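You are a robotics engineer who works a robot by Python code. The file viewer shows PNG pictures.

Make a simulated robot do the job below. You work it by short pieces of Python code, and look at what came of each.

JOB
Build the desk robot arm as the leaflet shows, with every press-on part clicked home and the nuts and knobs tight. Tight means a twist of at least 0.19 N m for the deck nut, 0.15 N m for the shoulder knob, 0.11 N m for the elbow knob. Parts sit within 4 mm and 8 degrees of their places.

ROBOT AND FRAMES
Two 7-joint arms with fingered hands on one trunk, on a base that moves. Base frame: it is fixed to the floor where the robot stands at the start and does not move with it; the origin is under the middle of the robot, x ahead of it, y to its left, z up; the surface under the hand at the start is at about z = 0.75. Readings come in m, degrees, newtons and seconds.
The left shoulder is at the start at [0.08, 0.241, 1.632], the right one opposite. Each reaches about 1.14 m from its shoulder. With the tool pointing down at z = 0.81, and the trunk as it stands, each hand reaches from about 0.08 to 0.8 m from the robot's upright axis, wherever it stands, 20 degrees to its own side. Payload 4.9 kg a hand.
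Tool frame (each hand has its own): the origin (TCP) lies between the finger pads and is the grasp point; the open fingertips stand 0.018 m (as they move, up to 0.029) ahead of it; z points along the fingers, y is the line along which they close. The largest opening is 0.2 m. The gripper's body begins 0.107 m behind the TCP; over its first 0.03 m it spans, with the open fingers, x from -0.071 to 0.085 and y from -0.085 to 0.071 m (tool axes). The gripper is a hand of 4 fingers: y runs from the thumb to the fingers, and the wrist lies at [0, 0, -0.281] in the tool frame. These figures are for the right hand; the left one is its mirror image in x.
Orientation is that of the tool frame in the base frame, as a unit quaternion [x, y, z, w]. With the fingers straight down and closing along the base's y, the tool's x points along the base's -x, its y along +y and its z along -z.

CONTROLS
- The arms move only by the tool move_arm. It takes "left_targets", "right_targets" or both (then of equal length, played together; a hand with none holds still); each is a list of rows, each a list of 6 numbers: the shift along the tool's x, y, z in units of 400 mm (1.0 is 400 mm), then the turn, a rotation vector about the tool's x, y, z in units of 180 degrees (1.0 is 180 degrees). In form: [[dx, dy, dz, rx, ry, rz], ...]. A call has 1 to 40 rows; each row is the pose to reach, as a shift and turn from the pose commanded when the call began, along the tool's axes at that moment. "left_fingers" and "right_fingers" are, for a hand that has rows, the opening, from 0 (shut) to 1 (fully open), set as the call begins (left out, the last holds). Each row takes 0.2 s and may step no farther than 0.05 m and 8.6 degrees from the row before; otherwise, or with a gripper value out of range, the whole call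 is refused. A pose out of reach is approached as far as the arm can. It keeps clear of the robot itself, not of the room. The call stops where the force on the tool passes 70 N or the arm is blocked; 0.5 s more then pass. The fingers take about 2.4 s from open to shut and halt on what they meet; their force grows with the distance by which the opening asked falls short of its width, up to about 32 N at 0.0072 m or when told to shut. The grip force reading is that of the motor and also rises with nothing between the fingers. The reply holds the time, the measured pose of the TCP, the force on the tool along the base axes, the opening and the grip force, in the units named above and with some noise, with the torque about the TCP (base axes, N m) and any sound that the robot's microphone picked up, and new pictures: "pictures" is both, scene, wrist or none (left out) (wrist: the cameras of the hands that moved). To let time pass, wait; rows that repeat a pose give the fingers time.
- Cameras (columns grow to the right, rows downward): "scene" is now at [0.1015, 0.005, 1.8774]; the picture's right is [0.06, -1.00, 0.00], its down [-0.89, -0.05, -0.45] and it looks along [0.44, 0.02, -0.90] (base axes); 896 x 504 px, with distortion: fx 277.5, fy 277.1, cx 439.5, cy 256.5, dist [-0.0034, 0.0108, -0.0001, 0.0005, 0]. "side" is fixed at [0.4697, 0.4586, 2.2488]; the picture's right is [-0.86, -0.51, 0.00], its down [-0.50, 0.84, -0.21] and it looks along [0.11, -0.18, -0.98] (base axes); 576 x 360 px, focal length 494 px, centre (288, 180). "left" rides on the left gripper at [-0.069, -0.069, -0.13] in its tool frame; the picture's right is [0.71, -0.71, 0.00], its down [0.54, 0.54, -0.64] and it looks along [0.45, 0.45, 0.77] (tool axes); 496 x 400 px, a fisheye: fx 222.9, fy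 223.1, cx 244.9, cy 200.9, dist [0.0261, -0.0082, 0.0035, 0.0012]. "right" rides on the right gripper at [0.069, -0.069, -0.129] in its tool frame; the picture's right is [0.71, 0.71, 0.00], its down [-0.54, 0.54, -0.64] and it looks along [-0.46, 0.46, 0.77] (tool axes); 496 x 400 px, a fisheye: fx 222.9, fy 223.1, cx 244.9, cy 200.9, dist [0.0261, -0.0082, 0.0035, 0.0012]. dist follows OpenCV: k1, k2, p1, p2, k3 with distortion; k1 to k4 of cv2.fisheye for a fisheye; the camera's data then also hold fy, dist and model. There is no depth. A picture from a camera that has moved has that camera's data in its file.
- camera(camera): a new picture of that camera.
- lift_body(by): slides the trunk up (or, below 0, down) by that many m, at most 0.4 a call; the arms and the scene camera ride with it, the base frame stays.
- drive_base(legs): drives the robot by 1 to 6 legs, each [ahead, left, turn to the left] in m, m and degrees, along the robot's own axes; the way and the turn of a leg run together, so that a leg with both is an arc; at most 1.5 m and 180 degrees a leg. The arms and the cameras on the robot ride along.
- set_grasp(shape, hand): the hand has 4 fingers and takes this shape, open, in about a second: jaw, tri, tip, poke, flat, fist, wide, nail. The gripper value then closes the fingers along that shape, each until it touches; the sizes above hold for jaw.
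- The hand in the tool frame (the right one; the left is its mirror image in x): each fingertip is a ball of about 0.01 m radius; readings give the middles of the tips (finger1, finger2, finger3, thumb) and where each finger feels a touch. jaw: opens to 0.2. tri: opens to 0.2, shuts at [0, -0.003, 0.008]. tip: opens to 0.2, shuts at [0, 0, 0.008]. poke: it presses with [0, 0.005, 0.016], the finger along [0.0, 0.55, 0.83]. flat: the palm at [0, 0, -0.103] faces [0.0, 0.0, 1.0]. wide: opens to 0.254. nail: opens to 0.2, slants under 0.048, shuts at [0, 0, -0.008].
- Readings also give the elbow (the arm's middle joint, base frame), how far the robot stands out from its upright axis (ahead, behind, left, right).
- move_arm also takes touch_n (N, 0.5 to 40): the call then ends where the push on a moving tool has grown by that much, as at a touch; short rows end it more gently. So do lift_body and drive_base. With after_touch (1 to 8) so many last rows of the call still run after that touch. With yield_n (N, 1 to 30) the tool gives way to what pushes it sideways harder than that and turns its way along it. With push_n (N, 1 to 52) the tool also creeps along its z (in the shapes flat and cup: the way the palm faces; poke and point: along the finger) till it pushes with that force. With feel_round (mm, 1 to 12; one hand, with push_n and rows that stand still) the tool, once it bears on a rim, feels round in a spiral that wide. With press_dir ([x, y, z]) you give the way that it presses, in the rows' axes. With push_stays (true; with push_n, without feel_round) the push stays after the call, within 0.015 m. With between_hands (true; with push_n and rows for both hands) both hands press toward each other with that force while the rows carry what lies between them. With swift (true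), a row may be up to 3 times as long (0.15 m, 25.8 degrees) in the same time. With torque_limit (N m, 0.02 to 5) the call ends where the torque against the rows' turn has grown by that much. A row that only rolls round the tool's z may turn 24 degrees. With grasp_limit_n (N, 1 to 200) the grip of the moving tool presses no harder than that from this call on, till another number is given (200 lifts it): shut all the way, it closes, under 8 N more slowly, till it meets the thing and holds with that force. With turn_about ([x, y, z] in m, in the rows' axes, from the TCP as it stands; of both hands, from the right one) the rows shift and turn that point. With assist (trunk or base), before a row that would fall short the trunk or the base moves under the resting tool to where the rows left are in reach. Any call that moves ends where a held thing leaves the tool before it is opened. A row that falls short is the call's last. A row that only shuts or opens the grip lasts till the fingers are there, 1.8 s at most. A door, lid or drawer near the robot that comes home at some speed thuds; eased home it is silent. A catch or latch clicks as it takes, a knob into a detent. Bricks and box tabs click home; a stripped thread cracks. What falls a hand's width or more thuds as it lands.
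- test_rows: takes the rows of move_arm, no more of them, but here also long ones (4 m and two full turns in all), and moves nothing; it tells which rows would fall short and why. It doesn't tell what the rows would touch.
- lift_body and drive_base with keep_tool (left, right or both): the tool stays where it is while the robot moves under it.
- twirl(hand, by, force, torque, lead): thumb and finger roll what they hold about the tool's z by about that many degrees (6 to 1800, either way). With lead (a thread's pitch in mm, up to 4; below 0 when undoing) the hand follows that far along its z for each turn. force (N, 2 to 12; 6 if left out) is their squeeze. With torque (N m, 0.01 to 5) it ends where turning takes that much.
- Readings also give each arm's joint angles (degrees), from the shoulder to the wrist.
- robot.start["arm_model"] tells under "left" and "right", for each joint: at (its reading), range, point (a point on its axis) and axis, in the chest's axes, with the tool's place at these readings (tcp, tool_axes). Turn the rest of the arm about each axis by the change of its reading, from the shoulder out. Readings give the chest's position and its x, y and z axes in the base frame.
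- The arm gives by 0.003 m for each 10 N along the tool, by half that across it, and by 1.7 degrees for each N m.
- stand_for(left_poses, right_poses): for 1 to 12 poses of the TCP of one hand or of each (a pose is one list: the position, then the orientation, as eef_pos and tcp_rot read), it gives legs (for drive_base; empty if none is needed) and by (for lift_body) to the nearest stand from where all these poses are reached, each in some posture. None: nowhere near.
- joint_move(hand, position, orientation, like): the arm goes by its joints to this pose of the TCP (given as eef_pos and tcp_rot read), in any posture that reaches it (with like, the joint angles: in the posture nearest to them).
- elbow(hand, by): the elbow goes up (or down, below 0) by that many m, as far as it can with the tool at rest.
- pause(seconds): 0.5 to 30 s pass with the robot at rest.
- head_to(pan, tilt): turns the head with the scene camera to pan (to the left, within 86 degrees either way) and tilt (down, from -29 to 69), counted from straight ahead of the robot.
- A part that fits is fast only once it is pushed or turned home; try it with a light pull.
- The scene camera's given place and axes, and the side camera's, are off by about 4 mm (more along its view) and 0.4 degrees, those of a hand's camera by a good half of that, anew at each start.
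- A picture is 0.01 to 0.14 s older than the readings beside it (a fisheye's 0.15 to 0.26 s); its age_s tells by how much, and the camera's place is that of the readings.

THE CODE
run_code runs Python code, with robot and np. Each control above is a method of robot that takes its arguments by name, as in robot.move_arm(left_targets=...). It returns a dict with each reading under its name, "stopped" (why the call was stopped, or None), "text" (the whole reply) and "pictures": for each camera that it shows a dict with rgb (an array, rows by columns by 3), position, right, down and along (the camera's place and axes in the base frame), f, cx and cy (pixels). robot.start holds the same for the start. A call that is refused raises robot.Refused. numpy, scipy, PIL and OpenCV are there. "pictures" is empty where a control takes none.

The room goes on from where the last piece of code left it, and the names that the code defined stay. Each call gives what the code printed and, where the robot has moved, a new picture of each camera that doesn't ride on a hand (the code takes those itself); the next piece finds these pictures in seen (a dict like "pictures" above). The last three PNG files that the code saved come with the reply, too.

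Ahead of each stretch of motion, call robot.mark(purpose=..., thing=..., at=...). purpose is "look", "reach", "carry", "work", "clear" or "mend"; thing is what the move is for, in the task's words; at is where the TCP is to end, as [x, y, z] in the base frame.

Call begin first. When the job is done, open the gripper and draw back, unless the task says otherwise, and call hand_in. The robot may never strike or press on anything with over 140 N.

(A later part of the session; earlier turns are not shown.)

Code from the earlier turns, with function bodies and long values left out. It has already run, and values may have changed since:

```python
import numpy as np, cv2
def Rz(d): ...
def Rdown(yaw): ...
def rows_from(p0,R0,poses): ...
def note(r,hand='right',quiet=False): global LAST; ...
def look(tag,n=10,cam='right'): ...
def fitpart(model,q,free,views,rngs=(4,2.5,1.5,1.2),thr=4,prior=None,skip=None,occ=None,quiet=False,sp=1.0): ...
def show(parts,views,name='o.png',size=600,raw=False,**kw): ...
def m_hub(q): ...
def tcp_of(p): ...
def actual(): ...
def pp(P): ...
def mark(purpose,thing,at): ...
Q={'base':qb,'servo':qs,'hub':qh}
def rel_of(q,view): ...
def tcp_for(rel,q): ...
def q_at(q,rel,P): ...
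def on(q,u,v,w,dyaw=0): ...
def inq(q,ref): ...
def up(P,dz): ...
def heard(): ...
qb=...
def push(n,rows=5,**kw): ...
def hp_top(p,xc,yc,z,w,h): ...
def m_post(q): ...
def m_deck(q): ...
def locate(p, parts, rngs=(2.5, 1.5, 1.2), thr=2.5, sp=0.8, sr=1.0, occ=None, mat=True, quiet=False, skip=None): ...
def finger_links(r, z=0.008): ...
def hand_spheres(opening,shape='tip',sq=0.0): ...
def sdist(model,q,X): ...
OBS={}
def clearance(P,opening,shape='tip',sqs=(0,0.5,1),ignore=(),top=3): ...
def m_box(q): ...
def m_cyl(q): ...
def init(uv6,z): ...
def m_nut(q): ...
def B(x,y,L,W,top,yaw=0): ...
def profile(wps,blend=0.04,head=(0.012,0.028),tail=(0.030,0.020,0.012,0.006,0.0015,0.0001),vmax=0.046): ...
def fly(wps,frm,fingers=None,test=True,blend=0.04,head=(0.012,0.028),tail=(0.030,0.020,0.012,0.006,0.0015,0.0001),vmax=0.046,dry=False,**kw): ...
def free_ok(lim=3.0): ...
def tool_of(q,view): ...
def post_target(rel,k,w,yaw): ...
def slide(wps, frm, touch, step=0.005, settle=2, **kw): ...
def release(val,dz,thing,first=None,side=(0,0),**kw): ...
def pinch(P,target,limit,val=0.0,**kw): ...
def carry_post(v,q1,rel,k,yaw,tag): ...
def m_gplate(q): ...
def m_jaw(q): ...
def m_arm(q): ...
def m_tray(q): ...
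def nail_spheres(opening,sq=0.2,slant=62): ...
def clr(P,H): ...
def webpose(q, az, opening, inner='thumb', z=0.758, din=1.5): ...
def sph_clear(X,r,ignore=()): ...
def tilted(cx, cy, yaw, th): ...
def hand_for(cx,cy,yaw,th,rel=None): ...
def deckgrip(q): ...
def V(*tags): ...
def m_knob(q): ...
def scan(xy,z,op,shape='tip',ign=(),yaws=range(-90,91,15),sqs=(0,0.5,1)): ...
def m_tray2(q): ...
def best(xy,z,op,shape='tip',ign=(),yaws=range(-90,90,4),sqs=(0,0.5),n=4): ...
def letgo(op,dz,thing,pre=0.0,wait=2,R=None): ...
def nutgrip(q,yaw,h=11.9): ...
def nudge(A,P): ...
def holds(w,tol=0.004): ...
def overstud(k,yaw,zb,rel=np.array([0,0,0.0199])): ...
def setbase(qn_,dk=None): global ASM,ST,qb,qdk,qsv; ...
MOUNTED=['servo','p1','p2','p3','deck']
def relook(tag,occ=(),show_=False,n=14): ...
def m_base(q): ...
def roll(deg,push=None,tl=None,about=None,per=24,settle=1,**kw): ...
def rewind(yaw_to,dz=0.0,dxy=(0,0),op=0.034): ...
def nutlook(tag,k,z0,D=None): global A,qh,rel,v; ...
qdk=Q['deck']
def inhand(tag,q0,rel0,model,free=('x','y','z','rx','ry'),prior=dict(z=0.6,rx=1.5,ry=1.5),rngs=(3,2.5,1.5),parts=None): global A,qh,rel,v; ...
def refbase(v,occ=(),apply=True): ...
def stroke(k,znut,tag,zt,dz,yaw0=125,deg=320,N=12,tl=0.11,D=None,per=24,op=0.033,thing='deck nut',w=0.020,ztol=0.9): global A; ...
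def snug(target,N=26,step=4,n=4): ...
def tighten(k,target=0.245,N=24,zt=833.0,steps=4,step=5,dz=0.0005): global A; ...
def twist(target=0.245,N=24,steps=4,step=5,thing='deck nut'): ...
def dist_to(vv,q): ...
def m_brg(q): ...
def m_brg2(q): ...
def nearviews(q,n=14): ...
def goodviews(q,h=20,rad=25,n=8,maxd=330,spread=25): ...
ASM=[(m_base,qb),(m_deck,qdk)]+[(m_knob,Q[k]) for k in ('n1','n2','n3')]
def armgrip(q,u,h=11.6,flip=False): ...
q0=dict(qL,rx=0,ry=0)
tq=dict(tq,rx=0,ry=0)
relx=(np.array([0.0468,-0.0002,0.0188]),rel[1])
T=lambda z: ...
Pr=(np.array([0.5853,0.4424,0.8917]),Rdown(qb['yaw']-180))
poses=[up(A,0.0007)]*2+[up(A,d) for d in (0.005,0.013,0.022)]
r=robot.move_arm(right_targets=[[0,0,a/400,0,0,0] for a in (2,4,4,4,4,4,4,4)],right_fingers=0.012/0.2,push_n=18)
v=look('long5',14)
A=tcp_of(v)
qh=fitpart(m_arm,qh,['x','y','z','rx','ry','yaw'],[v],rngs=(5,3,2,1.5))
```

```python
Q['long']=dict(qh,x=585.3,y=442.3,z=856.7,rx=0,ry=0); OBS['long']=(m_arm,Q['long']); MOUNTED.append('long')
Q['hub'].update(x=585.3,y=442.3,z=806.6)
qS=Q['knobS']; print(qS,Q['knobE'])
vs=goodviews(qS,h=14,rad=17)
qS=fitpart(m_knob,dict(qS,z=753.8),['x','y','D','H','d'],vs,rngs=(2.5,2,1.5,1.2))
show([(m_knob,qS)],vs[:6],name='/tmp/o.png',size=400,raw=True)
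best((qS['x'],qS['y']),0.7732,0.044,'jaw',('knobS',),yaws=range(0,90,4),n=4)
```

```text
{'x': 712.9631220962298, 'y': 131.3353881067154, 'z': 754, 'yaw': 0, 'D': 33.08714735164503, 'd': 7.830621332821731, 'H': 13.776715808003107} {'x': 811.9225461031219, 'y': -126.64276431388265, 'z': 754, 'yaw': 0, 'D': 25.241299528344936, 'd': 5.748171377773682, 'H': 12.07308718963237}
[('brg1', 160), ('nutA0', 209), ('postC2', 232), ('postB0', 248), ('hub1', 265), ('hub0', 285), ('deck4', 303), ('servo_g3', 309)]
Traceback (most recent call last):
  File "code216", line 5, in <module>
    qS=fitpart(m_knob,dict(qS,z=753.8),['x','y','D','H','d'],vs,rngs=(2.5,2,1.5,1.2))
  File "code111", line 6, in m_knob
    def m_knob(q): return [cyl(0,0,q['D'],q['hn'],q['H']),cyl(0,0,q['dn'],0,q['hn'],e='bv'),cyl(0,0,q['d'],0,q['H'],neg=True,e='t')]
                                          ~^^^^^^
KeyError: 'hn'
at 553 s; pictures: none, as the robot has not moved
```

View /tmp/o.png

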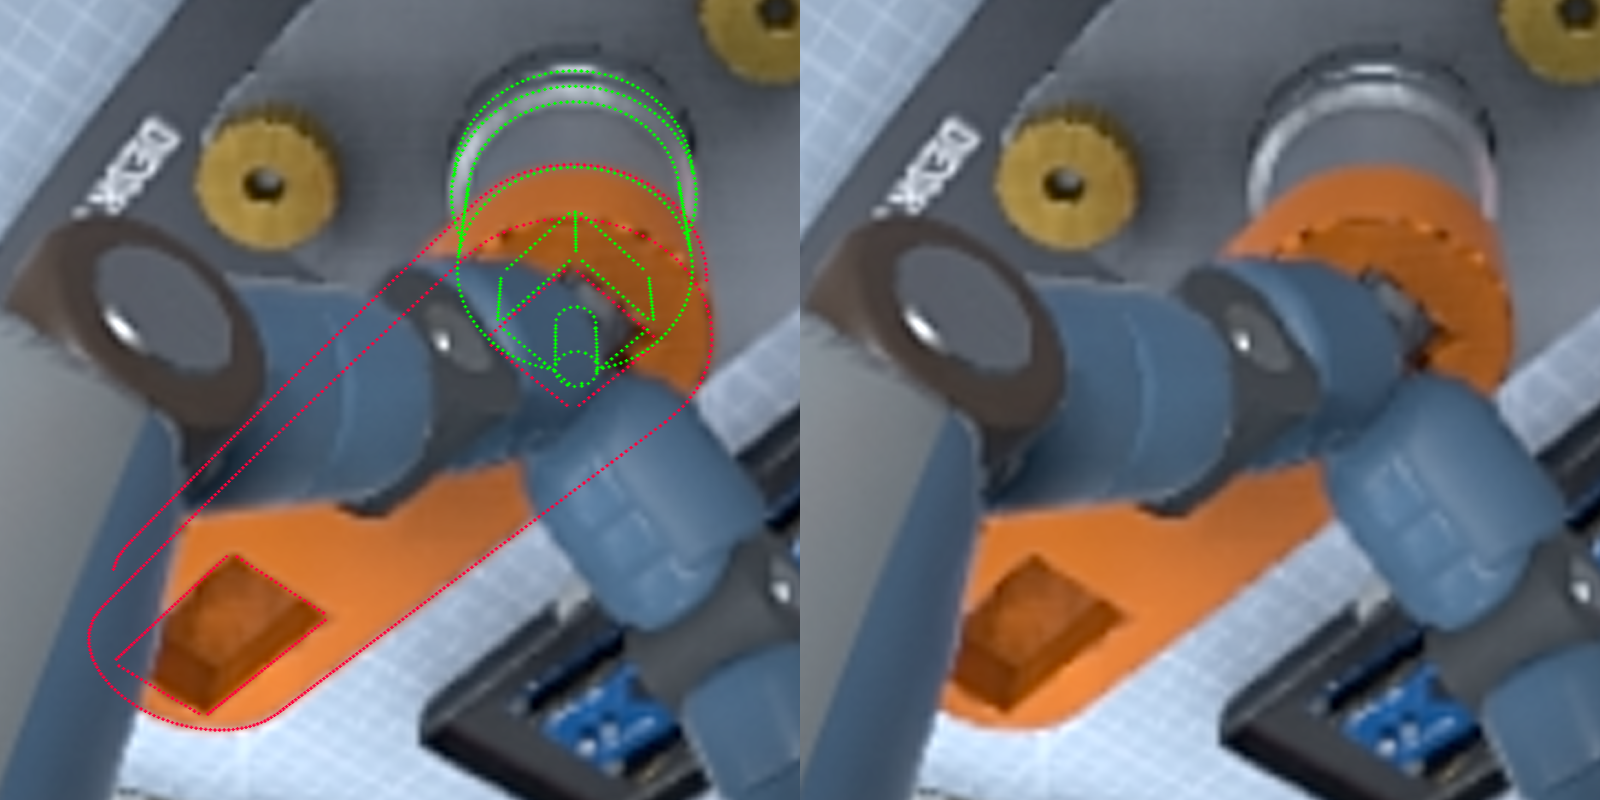

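```python
qS=fitpart(m_knob,dict(qS,z=753.8,hn=3,dn=12),['x','y','D','H','d','hn'],vs[:5],rngs=(2.5,2,1.5,1.2))
show([(m_knob,qS)],vs[:5],name='/tmp/o.png',size=400,raw=True,gain=3)
best((qS['x'],qS['y']),0.7732,0.044,'jaw',('knobS',),yaws=range(0,90,4),n=4)
```

```text
x=713.21(0.02) y=131.12(0.03) D=33.21(0.04) H=13.89(0.04) d=8.69(0.08) hn=4.94(0.07) | n [183, 197, 197, 191, 199] mad px 0.20
   (64, [('tray', (-3.8, 2)), ('jaw1', (20.1, 1))], [('tray', (-3.8, 2))])
   (68, [('tray', (-3.8, 3)), ('jaw1', (22.0, 1))], [('tray', (-3.8, 3))])
   (60, [('tray', (-5.2, 2)), ('jaw1', (18.5, 1))], [('tray', (-5.2, 2))])
   (72, [('tray', (-5.2, 3)), ('jaw1', (24.0, 1))], [('tray', (-5.2, 3))])
at 553 s; pictures: o.png
```

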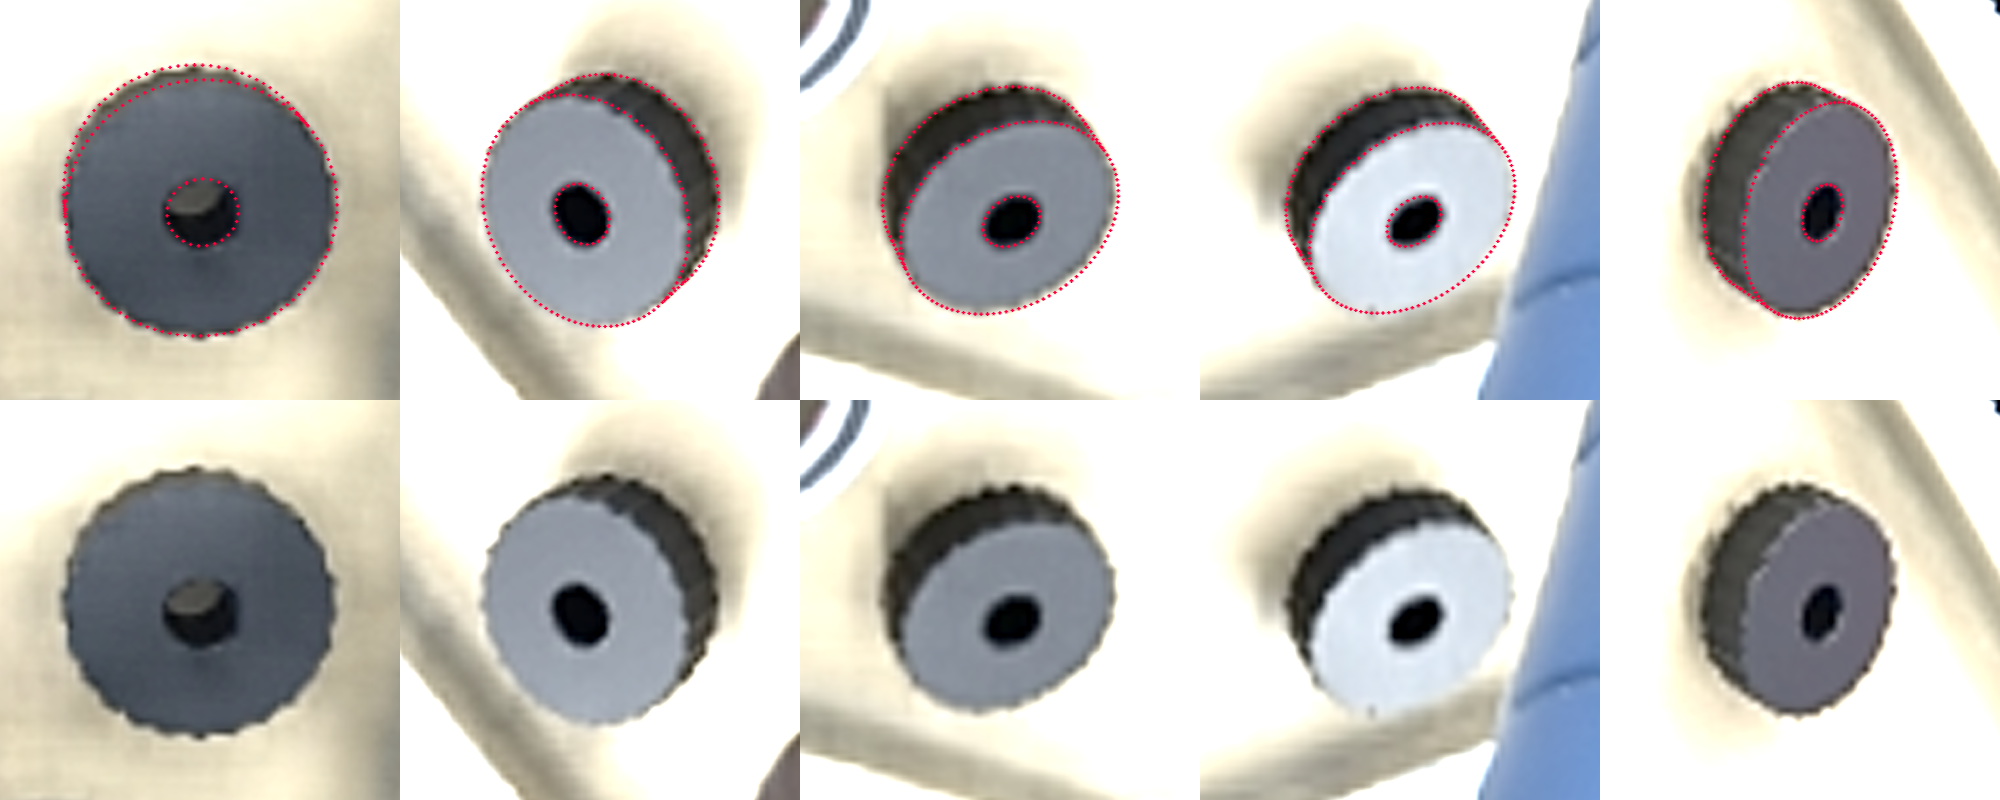

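View /tmp/o.png

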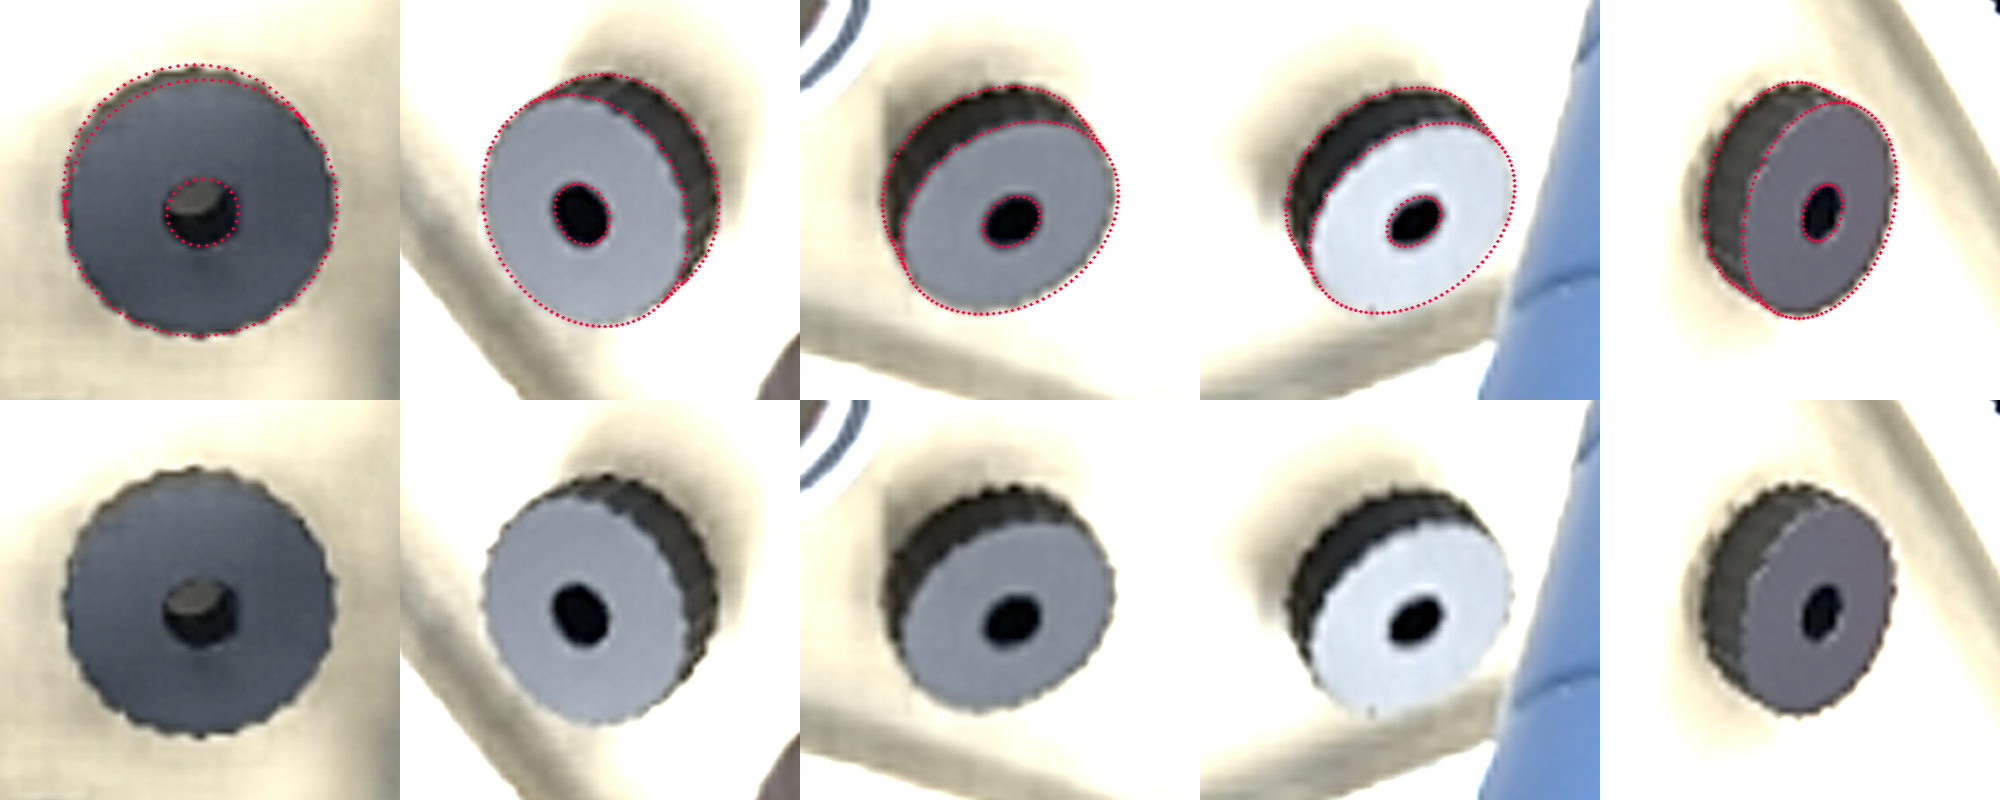

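```python
Q['knobS']=qS; OBS['knobS']=(m_knob,qS)
best((qS['x'],qS['y']),0.7732,0.044,'tip',('knobS',),n=6)
scan((qS['x'],qS['y']),0.7732,0.044,'tip',('knobS',),yaws=range(90,131,5))
```

```text
(-66, [('boards', (16.5, 1)), ('tray', (18.9, 2))], [('boards', (10.8, 1))])
   (-62, [('tray', (16.5, 2)), ('jaw1', (19.7, 4))], [('tray', (16.5, 2))])
   (-58, [('tray', (14.2, 2)), ('jaw1', (18.2, 4))], [('tray', (14.2, 2))])
   (-54, [('tray', (11.9, 2)), ('jaw1', (16.9, 4))], [('tray', (11.9, 2))])
   (-50, [('tray', (9.6, 2)), ('jaw1', (16.1, 4))], [('tray', (9.6, 2))])
   (-70, [('boards', (8.3, 1)), ('tray', (20.1, 4))], [('boards', (3.0, 1))])
   90 [('boards', (-15.6, 3)), ('tray', (8.5, 2))]
   95 [('boards', (-15.2, 3)), ('tray', (11.3, 2))]
   100 [('boards', (-14.7, 3)), ('tray', (14.2, 2))]
   105 [('boards', (-6.7, 3)), ('tray', (17.1, 2))]
   110 [('boards', (3.0, 3)), ('tray', (20.1, 2))]
   115 [('boards', (12.8, 3)), ('tray', (18.3, 4))]
   120 [('tray', (15.4, 4)), ('jaw1', (18.9, 2))]
   125 [('tray', (12.5, 4)), ('jaw1', (17.2, 2))]
   130 [('tray', (9.6, 4)), ('jaw1', (16.1, 2))]
at 553 s; pictures: none, as the robot has not moved
```

```python
Pg=nutgrip(qS,119,h=11.3)
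A=actual()
mark('clear','long arm',up(A,0.025)[0])
poses=[up(A,d) for d in (0.002,0.008,0.017,0.028)]
r=robot.move_arm(right_targets=rows_from(up(A,-0.008)[0],A[1],poses),right_fingers=0.030/0.2); note(r)
mark('reach','shoulder knob',Pg[0])
A=actual()
r=fly([(np.array([0.62,0.36,0.915]),Rdown(-30)),(np.array([0.68,0.22,0.88]),Rdown(50)),up(Pg,0.055),up(Pg,0.022)],A,fingers=0.046/0.2,blend=0.03)
v=look('ks0',12); locate(v,[]); A=tcp_of(v); pp(A)
qS=fitpart(m_knob,qS,['x','y'],[v],rngs=(3,2,1.5))
Pg=nutgrip(qS,119,h=11.3); print((Pg[0]-A[0])*1e3)
```

```text
t 554.1 stop: None pos [0.5846 0.4423 0.9167] yaw -94.30 tilt 0.32 F [0.7, 0.7, 0.3] M [-0.01, 0.01, 0.0] open 0.0292 grip 0.1
    right joints allow a turn about the tool's z of : [120.0, -260.0]
t 560.9 stop: None pos [0.7141 0.1318 0.7978] yaw 119.07 tilt 0.47 F [-0.4, -0.3, 0.7] M [0.01, -0.04, 0.0] open 0.0465 grip 0.0
    right joints allow a turn about the tool's z of : [350.0, -20.0]
locate ks0 [ 0.29 -2.1  -0.08  0.95  1.75 -0.06] sd [0.18 0.17 0.14 0.54 0.64 0.42] n [] 328
pos [713.8447 128.9299 797.5724] yaw 119.16 z axis deg [ 0.3583 -0.3467]
x=713.43(0.05) y=130.86(0.05) | n [160] mad px 0.17
[ -0.4105   1.9305 -24.4724]
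at 561 s; pictures: scene, side
```

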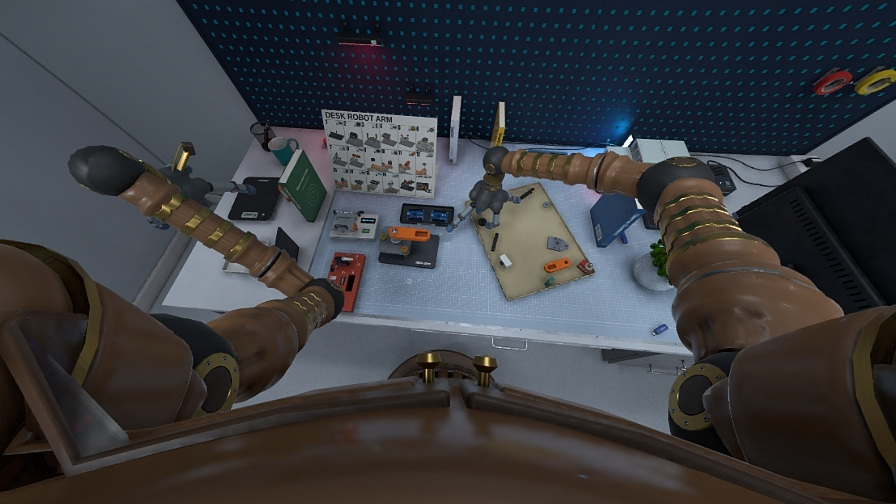

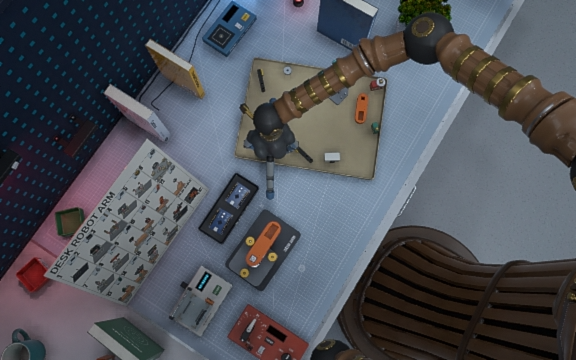

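```python
r=slide([up(Pg,0.018),Pg],A,3.0,step=0.005)
v=look('ks1',12); locate(v,[(m_knob,qS)]); A=tcp_of(v); pp(A); print((Pg[0]-A[0])*1e3, LAST['right_force'])
```

```text
t 563.4 stop: stopped in row 8 (right hand): the force on the tool changed by as much as was asked; the commanded pose now lies on the row's line, as far along as the tool got pos [0.7139 0.1334 0.7734] yaw 119.07 tilt 0.26 F [0.7, -1.5, 1.2] M [0.0, -0.08, -0.02] open 0.0458 grip 0.0
    right_touch : [None, None, None, [0.0019, -0.0335, 0.0188]]
    right joints allow a turn about the tool's z of : [350.0, -10.0]
    stopped in row 8 (right hand) : the force on the tool changed by as much as was asked; the commanded pose now lies on the row's line, as far along as the tool got
locate ks1 [ 0.3  -1.61 -0.12  0.75  1.35 -0.49] sd [0.13 0.14 0.12 0.44 0.62 0.39] n [195] 263
pos [713.3503 132.2421 772.8201] yaw 119.11 z axis deg [-0.189  0.064]
[ 0.0839 -1.3817  0.2799] [0.7, -1.5, 1.2]
at 563 s; pictures: scene, side
```

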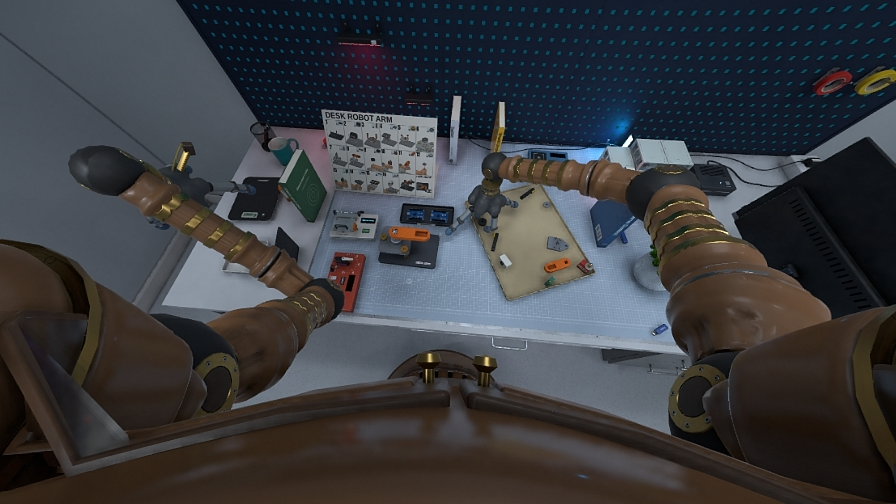

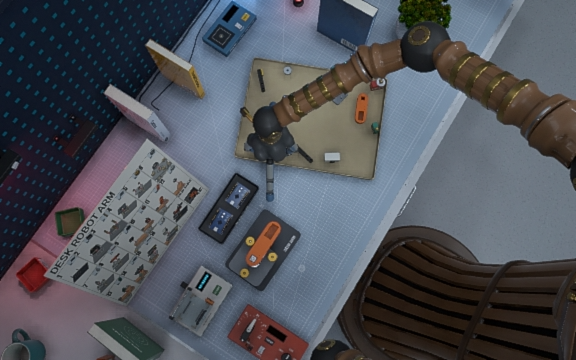

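```python
A=nudge(A,up(Pg,0.0001))
q0=dict(qS,rx=0,ry=0,yaw=0)
r=robot.move_arm(right_targets=[[0.]*6],right_fingers=0.0,grasp_limit_n=12); note(r); holds(0.030,0.005)
rel0=(np.array([0,0,0.0193]),Pg[1].T@Rz(0))
KS=dict(x=585.3,y=442.3,z=872.5,yaw=qb['yaw'],rx=0,ry=0)
Pp=(np.array([KS['x'],KS['y'],887.5+19.3])/1e3,Rdown(125))
mark('carry','shoulder knob',up(Pp,-0.011)[0])
A=actual()
r=fly([up(A,0.07),(np.array([0.66,0.27,0.93]),Rdown(122)),up(Pp,0.022),Pp],A,head=(0.004,0.012,0.025),blend=0.02)
ASM=[(m_base,qb),(m_deck,qdk)]+[(m_knob,Q[k]) for k in ('n1','n2','n3')]+[(m_arm,Q['long'])]
inhand('ks2',q0,rel0,m_knob,free=('x','y','z','rx','ry'),prior=dict(z=0.5,rx=1,ry=1),parts=ASM)
print(inq(qh,KS))
show([(m_knob,qh),(m_arm,Q['long']),(m_hub,Q['hub'])],[v],name='/tmp/o.png',size=800,raw=True)
```

```text
t 565.6 stop: None pos [0.7128 0.1319 0.7752] yaw 118.56 tilt 0.26 F [-0.2, 0.0, -0.3] M [0.0, 0.0, 0.01] open 0.0297 grip 11.6
    left_mean force : [-0.14, -0.01, -0.11]
    right_mean force : [0.11, 0.04, 0.17]
    right_touch : [None, [0.0015, 0.0168, 0.007], None, [-0.0005, -0.0162, 0.0075]]
    right joints allow a turn about the tool's z of : [350.0, -10.0]
t 569.2 stop: None pos [0.5863 0.4418 0.9085] yaw 125.23 tilt 0.36 F [0.5, -0.1, 0.8] M [-0.02, -0.02, -0.01] open 0.0297 grip 11.7
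    right_touch : [None, [-0.0002, 0.0173, 0.007], None, [0.0, -0.0156, 0.0071]]
    right joints allow a turn about the tool's z of : [340.0, -40.0]
locate ks2 [ 1.73 -0.54  1.51  0.83  0.67  1.37] sd [0.1  0.14 0.09 0.34 0.4  0.3 ] n [589, 409, 95, 7, 137, 515] 286
pos [585.9856 439.831  907.6774] yaw 125.16 z axis deg [ 0.3111 -0.05  ]
x=585.40(0.22) y=440.15(0.14) z=888.54(0.25) rx=-1.02(0.64) ry=-0.51(0.44) | n [123] mad px 0.20
in hand mm [-0.6732  0.3642 19.1326] axis [-0.9087 -0.3961] yaw rel -119.00
[ -2.132   -0.2585  16.0411 -79.6984]
at 569 s; pictures: scene, side, o.png
```

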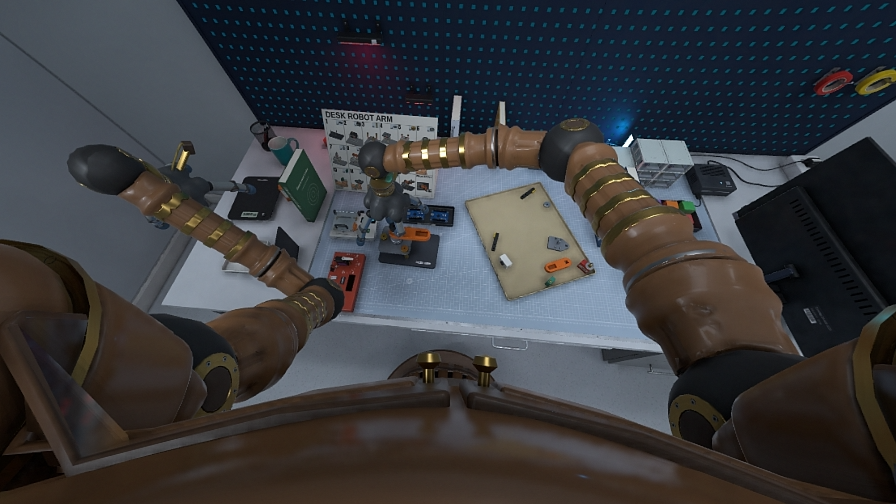

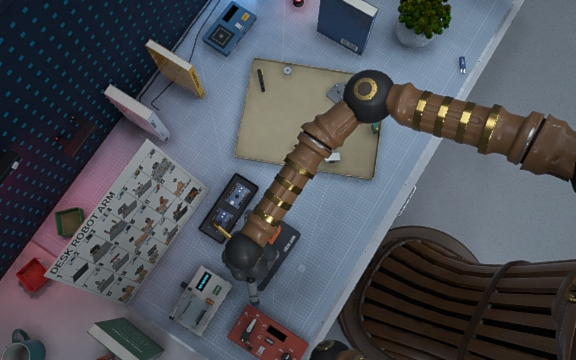

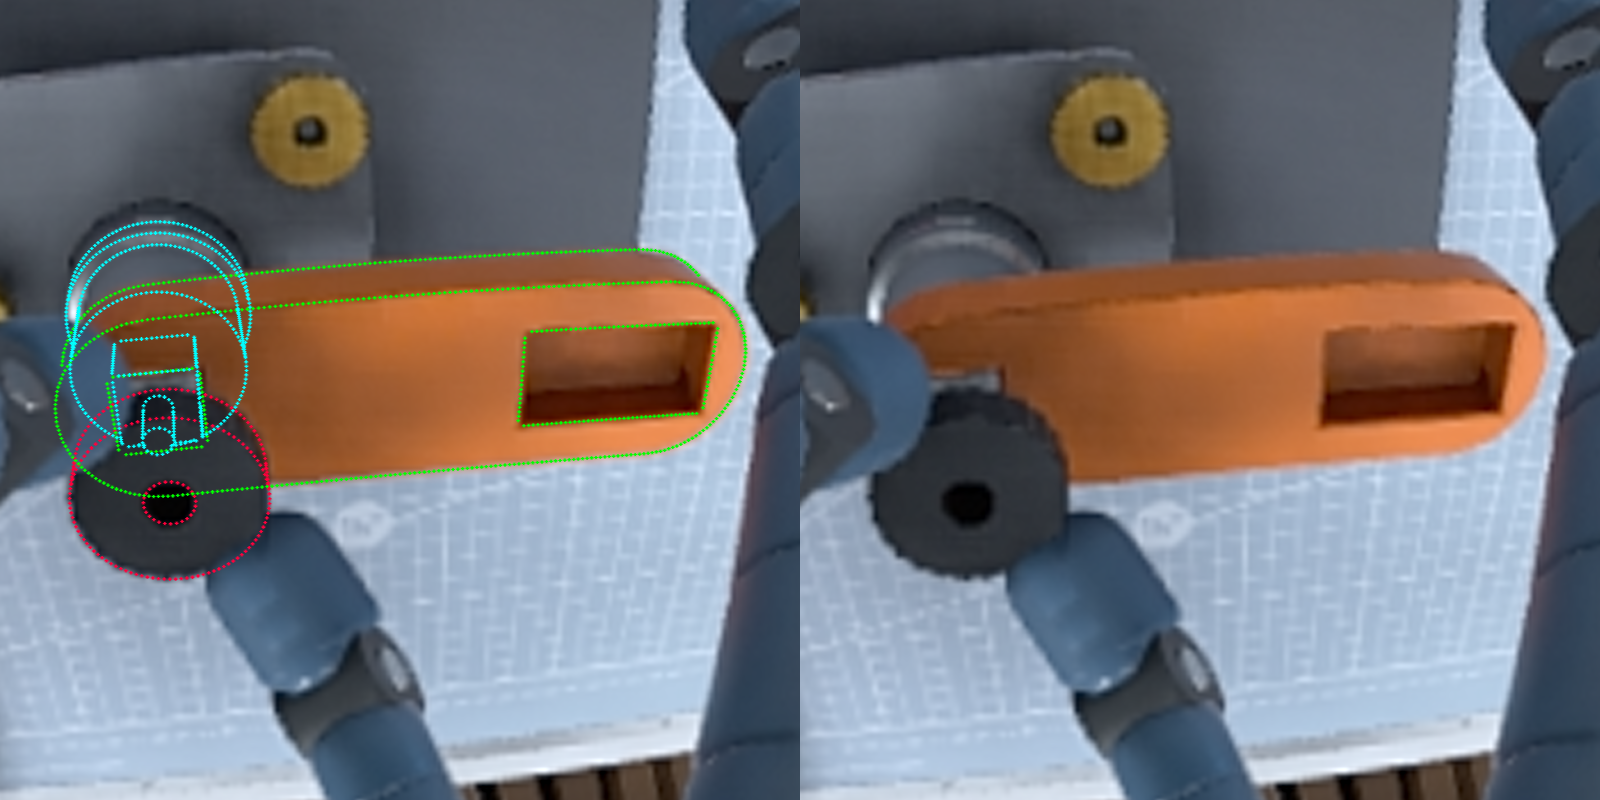

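```python
relk=(np.array([-0.0005,0.0004,0.0197]),rel0[1]); R_=Rdown(125)
T=lambda z:(np.array([KS['x'],KS['y'],z])/1e3-R_@relk[0],R_)
r=slide([T(885.5),T(873.5)],A,3.0,step=0.003)
KD=dict(D=33.2,H=13.9,hn=4.9,dn=12,d=8.7,yaw=0,z=0)
nutlook('ks3',KS,A[0][2]*0+LAST['right_eef_pos'][2]*1e3-20.3,KD)
```

```text
t 571.4 stop: stopped in row 7 (right hand): the force on the tool changed by as much as was asked; the commanded pose now lies on the row's line, as far along as the tool got pos [0.5859 0.4435 0.896 ] yaw 125.23 tilt 0.16 F [-0.1, -1.1, 1.9] M [0.05, -0.01, 0.0] open 0.0313 grip 12.2
    right_touch : [None, [0.0011, 0.0168, 0.0066], None, [0.0004, -0.0162, 0.0063]]
    right joints allow a turn about the tool's z of : [330.0, -40.0]
    stopped in row 7 (right hand) : the force on the tool changed by as much as was asked; the commanded pose now lies on the row's line, as far along as the tool got
pos [585.6573 442.3266 895.3896] yaw 125.10 z axis deg [-0.1884 -0.0701]
   nut on stud [-0.24  0.04  4.94] extra [-0.3 -2.6  1.4 -0.1  0.7  1.8]
in hand mm [-0.0061  0.4282 17.9545] axis [-0.051   0.1944] yaw rel -125.10
at 571 s; pictures: scene, side
```

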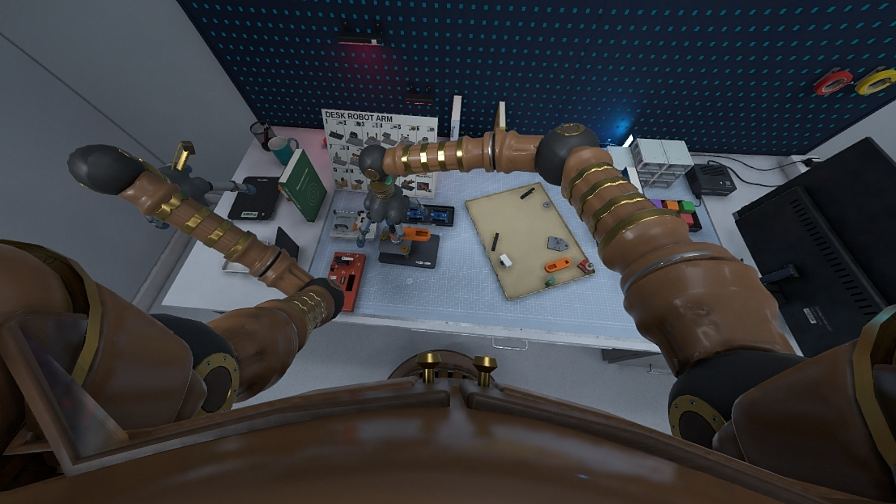

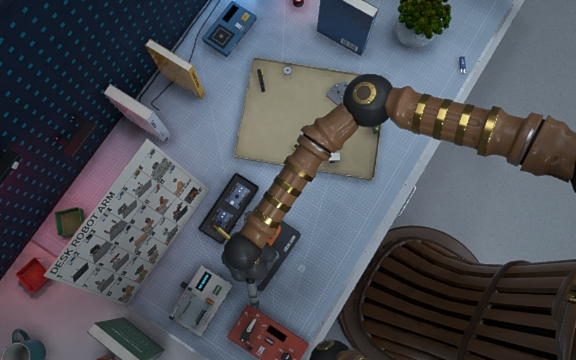

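```python
def screw(deg,dz=0.9,tl=None,per=24,settle=2,**kw):
    n=int(np.ceil((deg-per*1.05)/per)); w=np.array([0.5]+[1]*max(n,0)+[0.45,0.1]+[0]*settle); c=np.cumsum(w)/w.sum()
    rows=[[0,0,float(x*dz/400),0,0,float(x*deg/180)] for x in c]
    if tl: kw['torque_limit']=tl
    r=robot.move_arm(right_targets=rows,**kw); note(r); return r
mark('work','shoulder knob',A[0])
r=screw(320,dz=1.0,tl=0.10)
note(robot.pause(seconds=0.5),quiet=True)
nutlook('ks4',KS,876.5,KD)
```

```text
t 575.1 stop: None pos [0.5842 0.4444 0.8944] yaw 164.49 tilt 0.23 F [-0.8, -2.4, 2.8] M [-0.01, 0.03, 0.02] open 0.0301 grip 11.9
    left_mean force : [0.19, -0.24, -0.17]
    right_mean force : [-1.64, -2.53, 2.26]
    right_touch : [None, [0.0004, 0.0182, 0.0079], None, [-0.0002, -0.0151, 0.0068]]
    right joints allow a turn about the tool's z of : [10.0, -360.0]
pos [585.8328 442.5281 894.5287] yaw 164.62 z axis deg [ 0.0502 -0.1642]
   nut on stud [-0.25 -0.06  3.59] extra [ 0.5 -1.5 -0.6 -0.  -0.3  1. ]
in hand mm [-0.3736  0.5521 18.435 ] axis [0.092 0.145] yaw rel -164.62
at 576 s; pictures: scene, side
```

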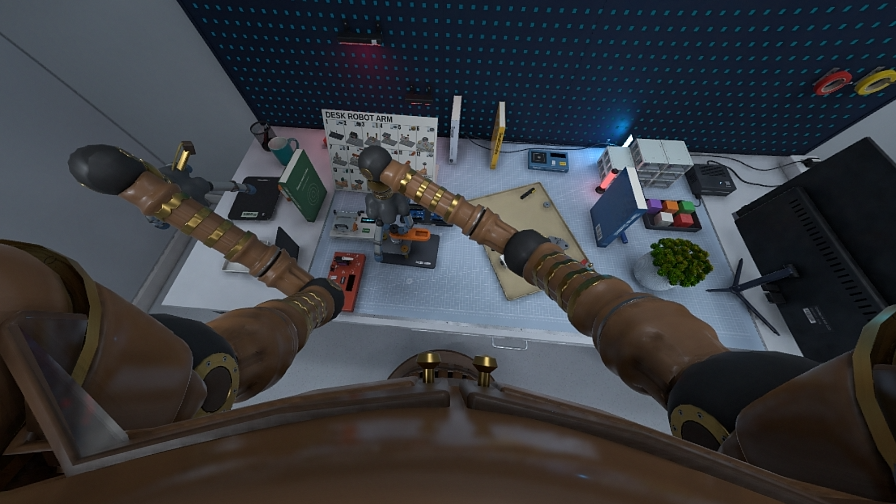

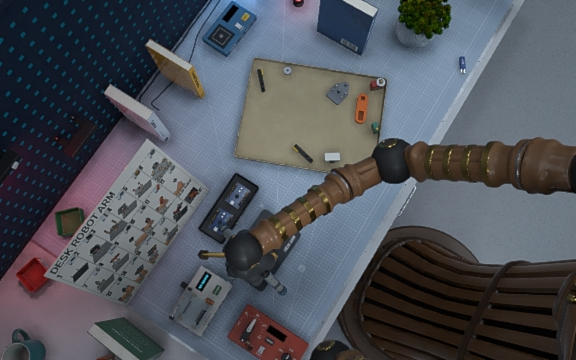

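```python
print((np.array(LAST['right_fingertips'])*1e3).round(1), LAST['right_joint angles'])
```

```text
[[ 116.4    0.     7.2]
 [   0.6   24.4    8.8]
 [-115.8   -0.3    5.4]
 [  -0.7  -22.7    7.3]] [-5.6, 42.6, -58.8, 81.4, 36.3, -103.5, 171.6]
at 576 s; pictures: none, as the robot has not moved
```

```python
kw=dict(D=KD,op=0.044,thing='shoulder knob',w=0.030,tl=0.09,ztol=1.2)
r=stroke(KS,876.0,'ks5',894.6,0.0,**kw)
if not r['stopped']:
    r=stroke(KS,875.0,'ks6',894.0,894.0-A[0][2]*1e3,**kw)
```

```text
t 580.5 stop: None pos [0.5841 0.4448 0.8939] yaw 125.38 tilt 0.23 F [0.2, -1.2, -0.2] M [0.03, 0.0, -0.02] open 0.0449 grip 0.1
    left_mean force : [0.42, -0.27, 0.41]
    right_mean force : [-0.08, -0.3, 0.36]
    right joints allow a turn about the tool's z of : [330.0, -40.0]
pos [584.7668 443.2926 893.9081] yaw 125.34 z axis deg [ 0.0099 -0.1591]
   nut on stud [-0.18  0.03  3.71] extra [ 0.6 -0.3  0.1  0.2  0.2  1.2]
in hand mm [ 1.1905  0.2523 17.704 ] axis [0.1355 0.0839] yaw rel -125.34
t 585.9 stop: None pos [0.5848 0.443  0.8932] yaw 164.94 tilt 0.41 F [-3.6, 1.2, 0.5] M [-0.01, 0.0, 0.02] open 0.0304 grip 11.5
    left_mean force : [0.4, -0.11, 0.11]
    right_mean force : [-2.79, -0.03, 0.29]
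    right_touch : [None, [-0.0015, 0.0173, 0.0079], None, [0.0006, -0.0157, 0.007]]
    right joints allow a turn about the tool's z of : [10.0, -360.0]
pos [585.1457 442.1552 893.1025] yaw 165.01 z axis deg [-0.2879 -0.2476]
   nut on stud [-0.26 -0.07  2.5 ] extra [ 0.3 -1.2  1.6  0.4  0.8  0.2]
in hand mm [ 0.2966 -0.0362 18.0991] axis [-0.2141  0.3137] yaw rel -165.01
t 590.8 stop: None pos [0.5872 0.4452 0.8947] yaw 125.33 tilt 0.16 F [0.1, 0.4, -0.5] M [0.0, -0.01, 0.01] open 0.0441 grip 0.0
    left_mean force : [0.05, 0.13, 0.11]
    right_mean force : [0.13, 0.27, -0.32]
    right joints allow a turn about the tool's z of : [330.0, -40.0]
pos [585.3308 443.4205 895.0788] yaw 125.62 z axis deg [ 0.0821 -0.1867]
   nut on stud [-0.3   0.    2.52] extra [ 0.8 -1.7  0.7  0.2  2.8 -0.7]
in hand mm [ 1.0527  0.8558 20.0598] axis [0.1995 0.042 ] yaw rel -125.62
t 596.2 stop: None pos [0.5867 0.4435 0.8954] yaw 164.94 tilt 0.26 F [-3.1, -1.9, 0.0] M [0.0, 0.02, 0.03] open 0.0294 grip 12.2
    left_mean force : [-0.09, -0.02, -0.34]
    right_mean force : [-2.75, -1.67, -0.28]
    right_touch : [None, [0.001, 0.0168, 0.0084], None, [-0.0002, -0.0164, 0.0083]]
    right joints allow a turn about the tool's z of : [10.0, -360.0]
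pos [584.9107 442.0817 894.0268] yaw 164.89 z axis deg [-0.2195 -0.0762]
   nut on stud [-0.22 -0.1   1.25] extra [ 1.  -1.4 -0.2  0.3 -0.1 -0.3]
in hand mm [ 0.5226 -0.1645 20.2699] axis [-0.192   0.1308] yaw rel -164.89
at 596 s; pictures: scene, side
```

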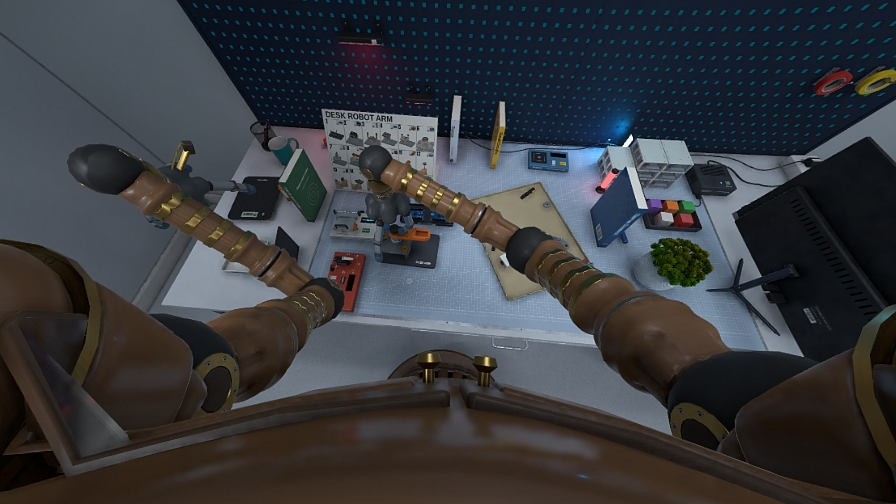

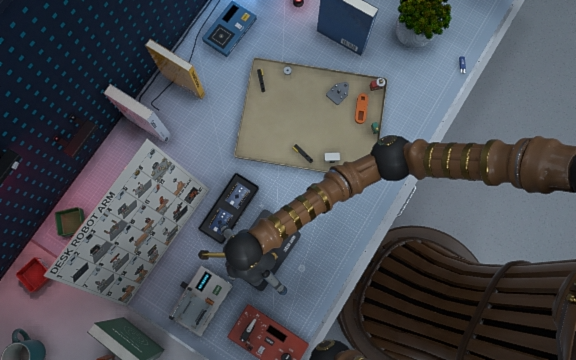

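```python
kw.update(tl=0.08,ztol=0.9)
r=stroke(KS,873.7,'ks7',892.9,892.7-A[0][2]*1e3,N=13,per=18,**kw)
```

```text
t 600.3 stop: None pos [0.5871 0.4437 0.8958] yaw 125.64 tilt 0.16 F [-0.1, -0.6, 0.1] M [0.01, 0.01, 0.01] open 0.0451 grip 0.1
    left_mean force : [-0.28, -0.36, -0.23]
    right_mean force : [0.08, 0.25, 0.08]
    right joints allow a turn about the tool's z of : [330.0, -40.0]
pos [585.0373 442.3004 894.1043] yaw 125.62 z axis deg [-0.1964 -0.135 ]
   nut on stud [-0.2  -0.03  1.49] extra [ 1.2 -0.9  0.8 -1.3  0.6  0.6]
in hand mm [ 0.323  -0.1908 20.1128] axis [-0.0046  0.2383] yaw rel -125.62
nudged [ 0.3 -0.  -1.2]
t 607.2 stop: None pos [0.5851 0.4443 0.8914] yaw 165.30 tilt 0.41 F [-2.6, -0.5, 0.6] M [-0.04, 0.03, 0.02] open 0.0295 grip 13.4
    left_mean force : [0.25, -0.21, 0.51]
    right_mean force : [-2.22, -0.5, -0.38]
    right_touch : [None, [0.0, 0.0168, 0.0074], None, [0.0004, -0.0159, 0.0072]]
    right joints allow a turn about the tool's z of : [10.0, -360.0]
pos [585.3401 442.301  892.157 ] yaw 165.25 z axis deg [-0.3154 -0.2388]
   nut on stud [-0.17 -0.18  0.53] extra [ 1.  -0.8  0.4  0.6 -0.8  1.1]
in hand mm [ 0.253   0.0412 19.1282] axis [-0.2442  0.3112] yaw rel -165.25
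at 607 s; pictures: scene, side
```

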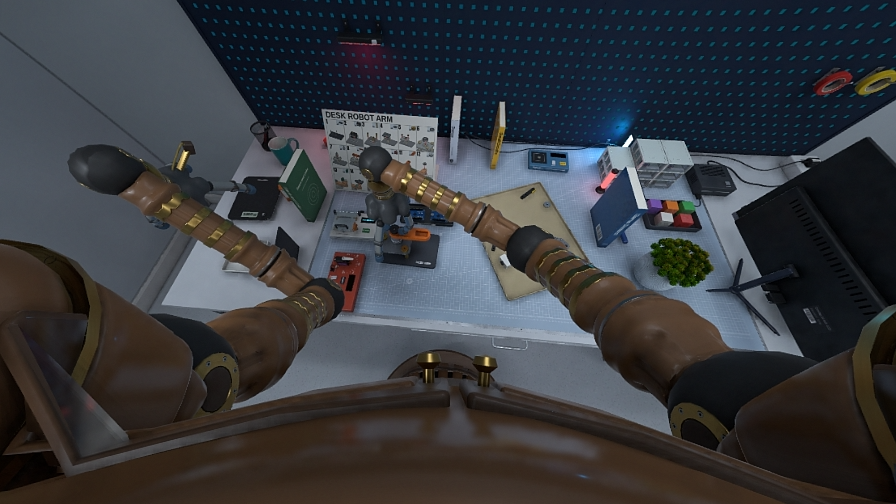

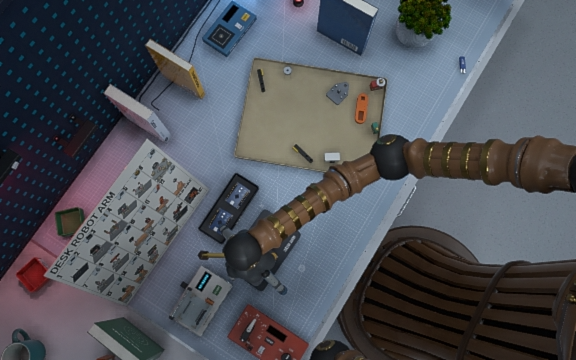

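```python
r=stroke(KS,873.0,'ks8',892.5,0.3,N=15,per=12,**kw)
print(LAST['right_moment'])
```

```text
t 612.1 stop: None pos [0.5853 0.4439 0.8925] yaw 125.33 tilt 0.23 F [-1.1, 0.2, 0.3] M [0.01, -0.01, 0.06] open 0.0439 grip 0.1
    left_mean force : [-0.07, -0.05, 0.33]
    right_mean force : [0.11, 0.07, 0.07]
    right joints allow a turn about the tool's z of : [330.0, -40.0]
pos [585.3115 442.1263 893.1862] yaw 125.38 z axis deg [-0.0687 -0.1609]
   nut on stud [0.   0.05 0.21] extra [-0.9 -1.5  0.4  1.  -0.3 -1.3]
in hand mm [-0.2113 -0.111  20.4762] axis [0.0914 0.1492] yaw rel -125.38
t 618.4 stop: stopped in row 18 (right hand): the torque grew by the amount asked; the commanded pose is now the measured one pos [0.5853 0.4452 0.8921] yaw -60.00 tilt 0.62 F [-2.2, 0.1, -0.1] M [0.04, 0.03, 0.16] open 0.0313 grip 15.0
    right_touch : [None, [0.001, 0.0161, 0.0062], None, [-0.0003, -0.0168, 0.0069]]
    right joints allow a turn about the tool's z of : [150.0, -220.0]
    stopped in row 18 (right hand) : the torque grew by the amount asked; the commanded pose is now the measured one
pos [585.8602 443.9307 892.8433] yaw -60.14 z axis deg [-0.5075 -0.3339]
   nut on stud [ 0.05 -0.15 -0.29] extra [ 0.7  0.5  1.6  2.3  1.2 -0. ]
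in hand mm [-1.1637 -0.9217 20.641 ] axis [-0.0368 -0.6064] yaw rel 60.14
[0.04, 0.01, 0.16]
at 619 s; pictures: scene, side
```

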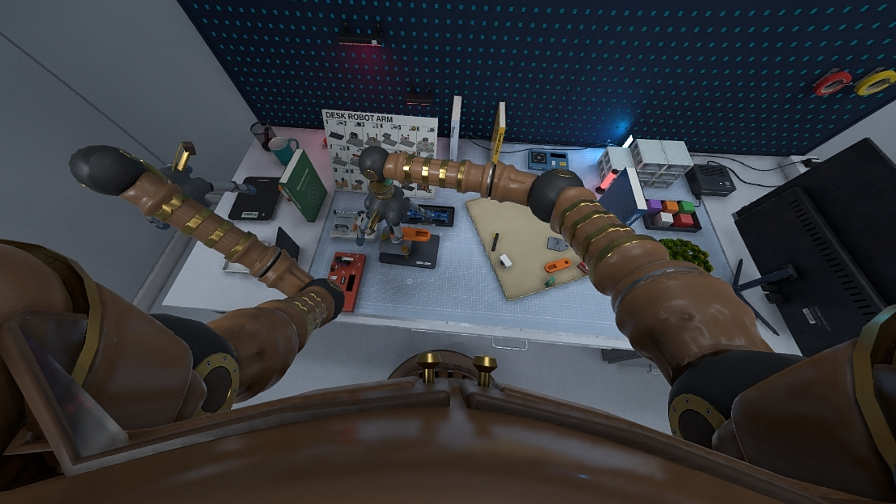

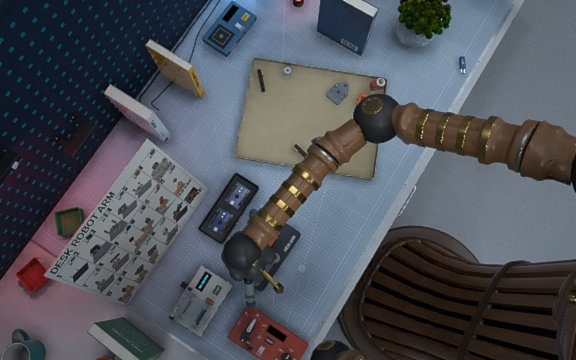

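```python
r=twist(target=0.2,N=21,steps=3,step=5,thing='shoulder knob')
```

```text
t 619.5 stop: None pos [0.5851 0.4447 0.8921] yaw -60.00 tilt 0.51 F [-2.1, 2.1, -0.9] M [0.02, -0.02, 0.14] open 0.0309 grip 20.4
    left_mean force : [-0.26, -0.27, -0.23]
    right_mean force : [-2.12, 1.93, 0.06]
    right_touch : [None, [0.0014, 0.0165, 0.007], None, [-0.0001, -0.0174, 0.0063]]
    right joints allow a turn about the tool's z of : [150.0, -220.0]
   tips [[0.1161, -0.0004, 0.0069], [0.0015, 0.0234, 0.0069], [-0.123, 0.0001, 0.0035], [-0.0001, -0.0235, 0.0065]]
t 620.6 stop: None pos [0.5854 0.4442 0.8918] yaw -64.84 tilt 0.57 F [-3.4, 0.1, 0.2] M [-0.03, 0.06, 0.34] open 0.0312 grip 21.5
    right_touch : [None, [0.0025, 0.0155, 0.0068], None, [0.0009, -0.0169, 0.0067]]
    right joints allow a turn about the tool's z of : [140.0, -230.0]
    [[116.1, -0.4, 6.9], [2.7, 22.7, 7.2], [-123.0, 0.1, 3.5], [-0.1, -23.5, 6.5]]
at 621 s; pictures: scene, side
```

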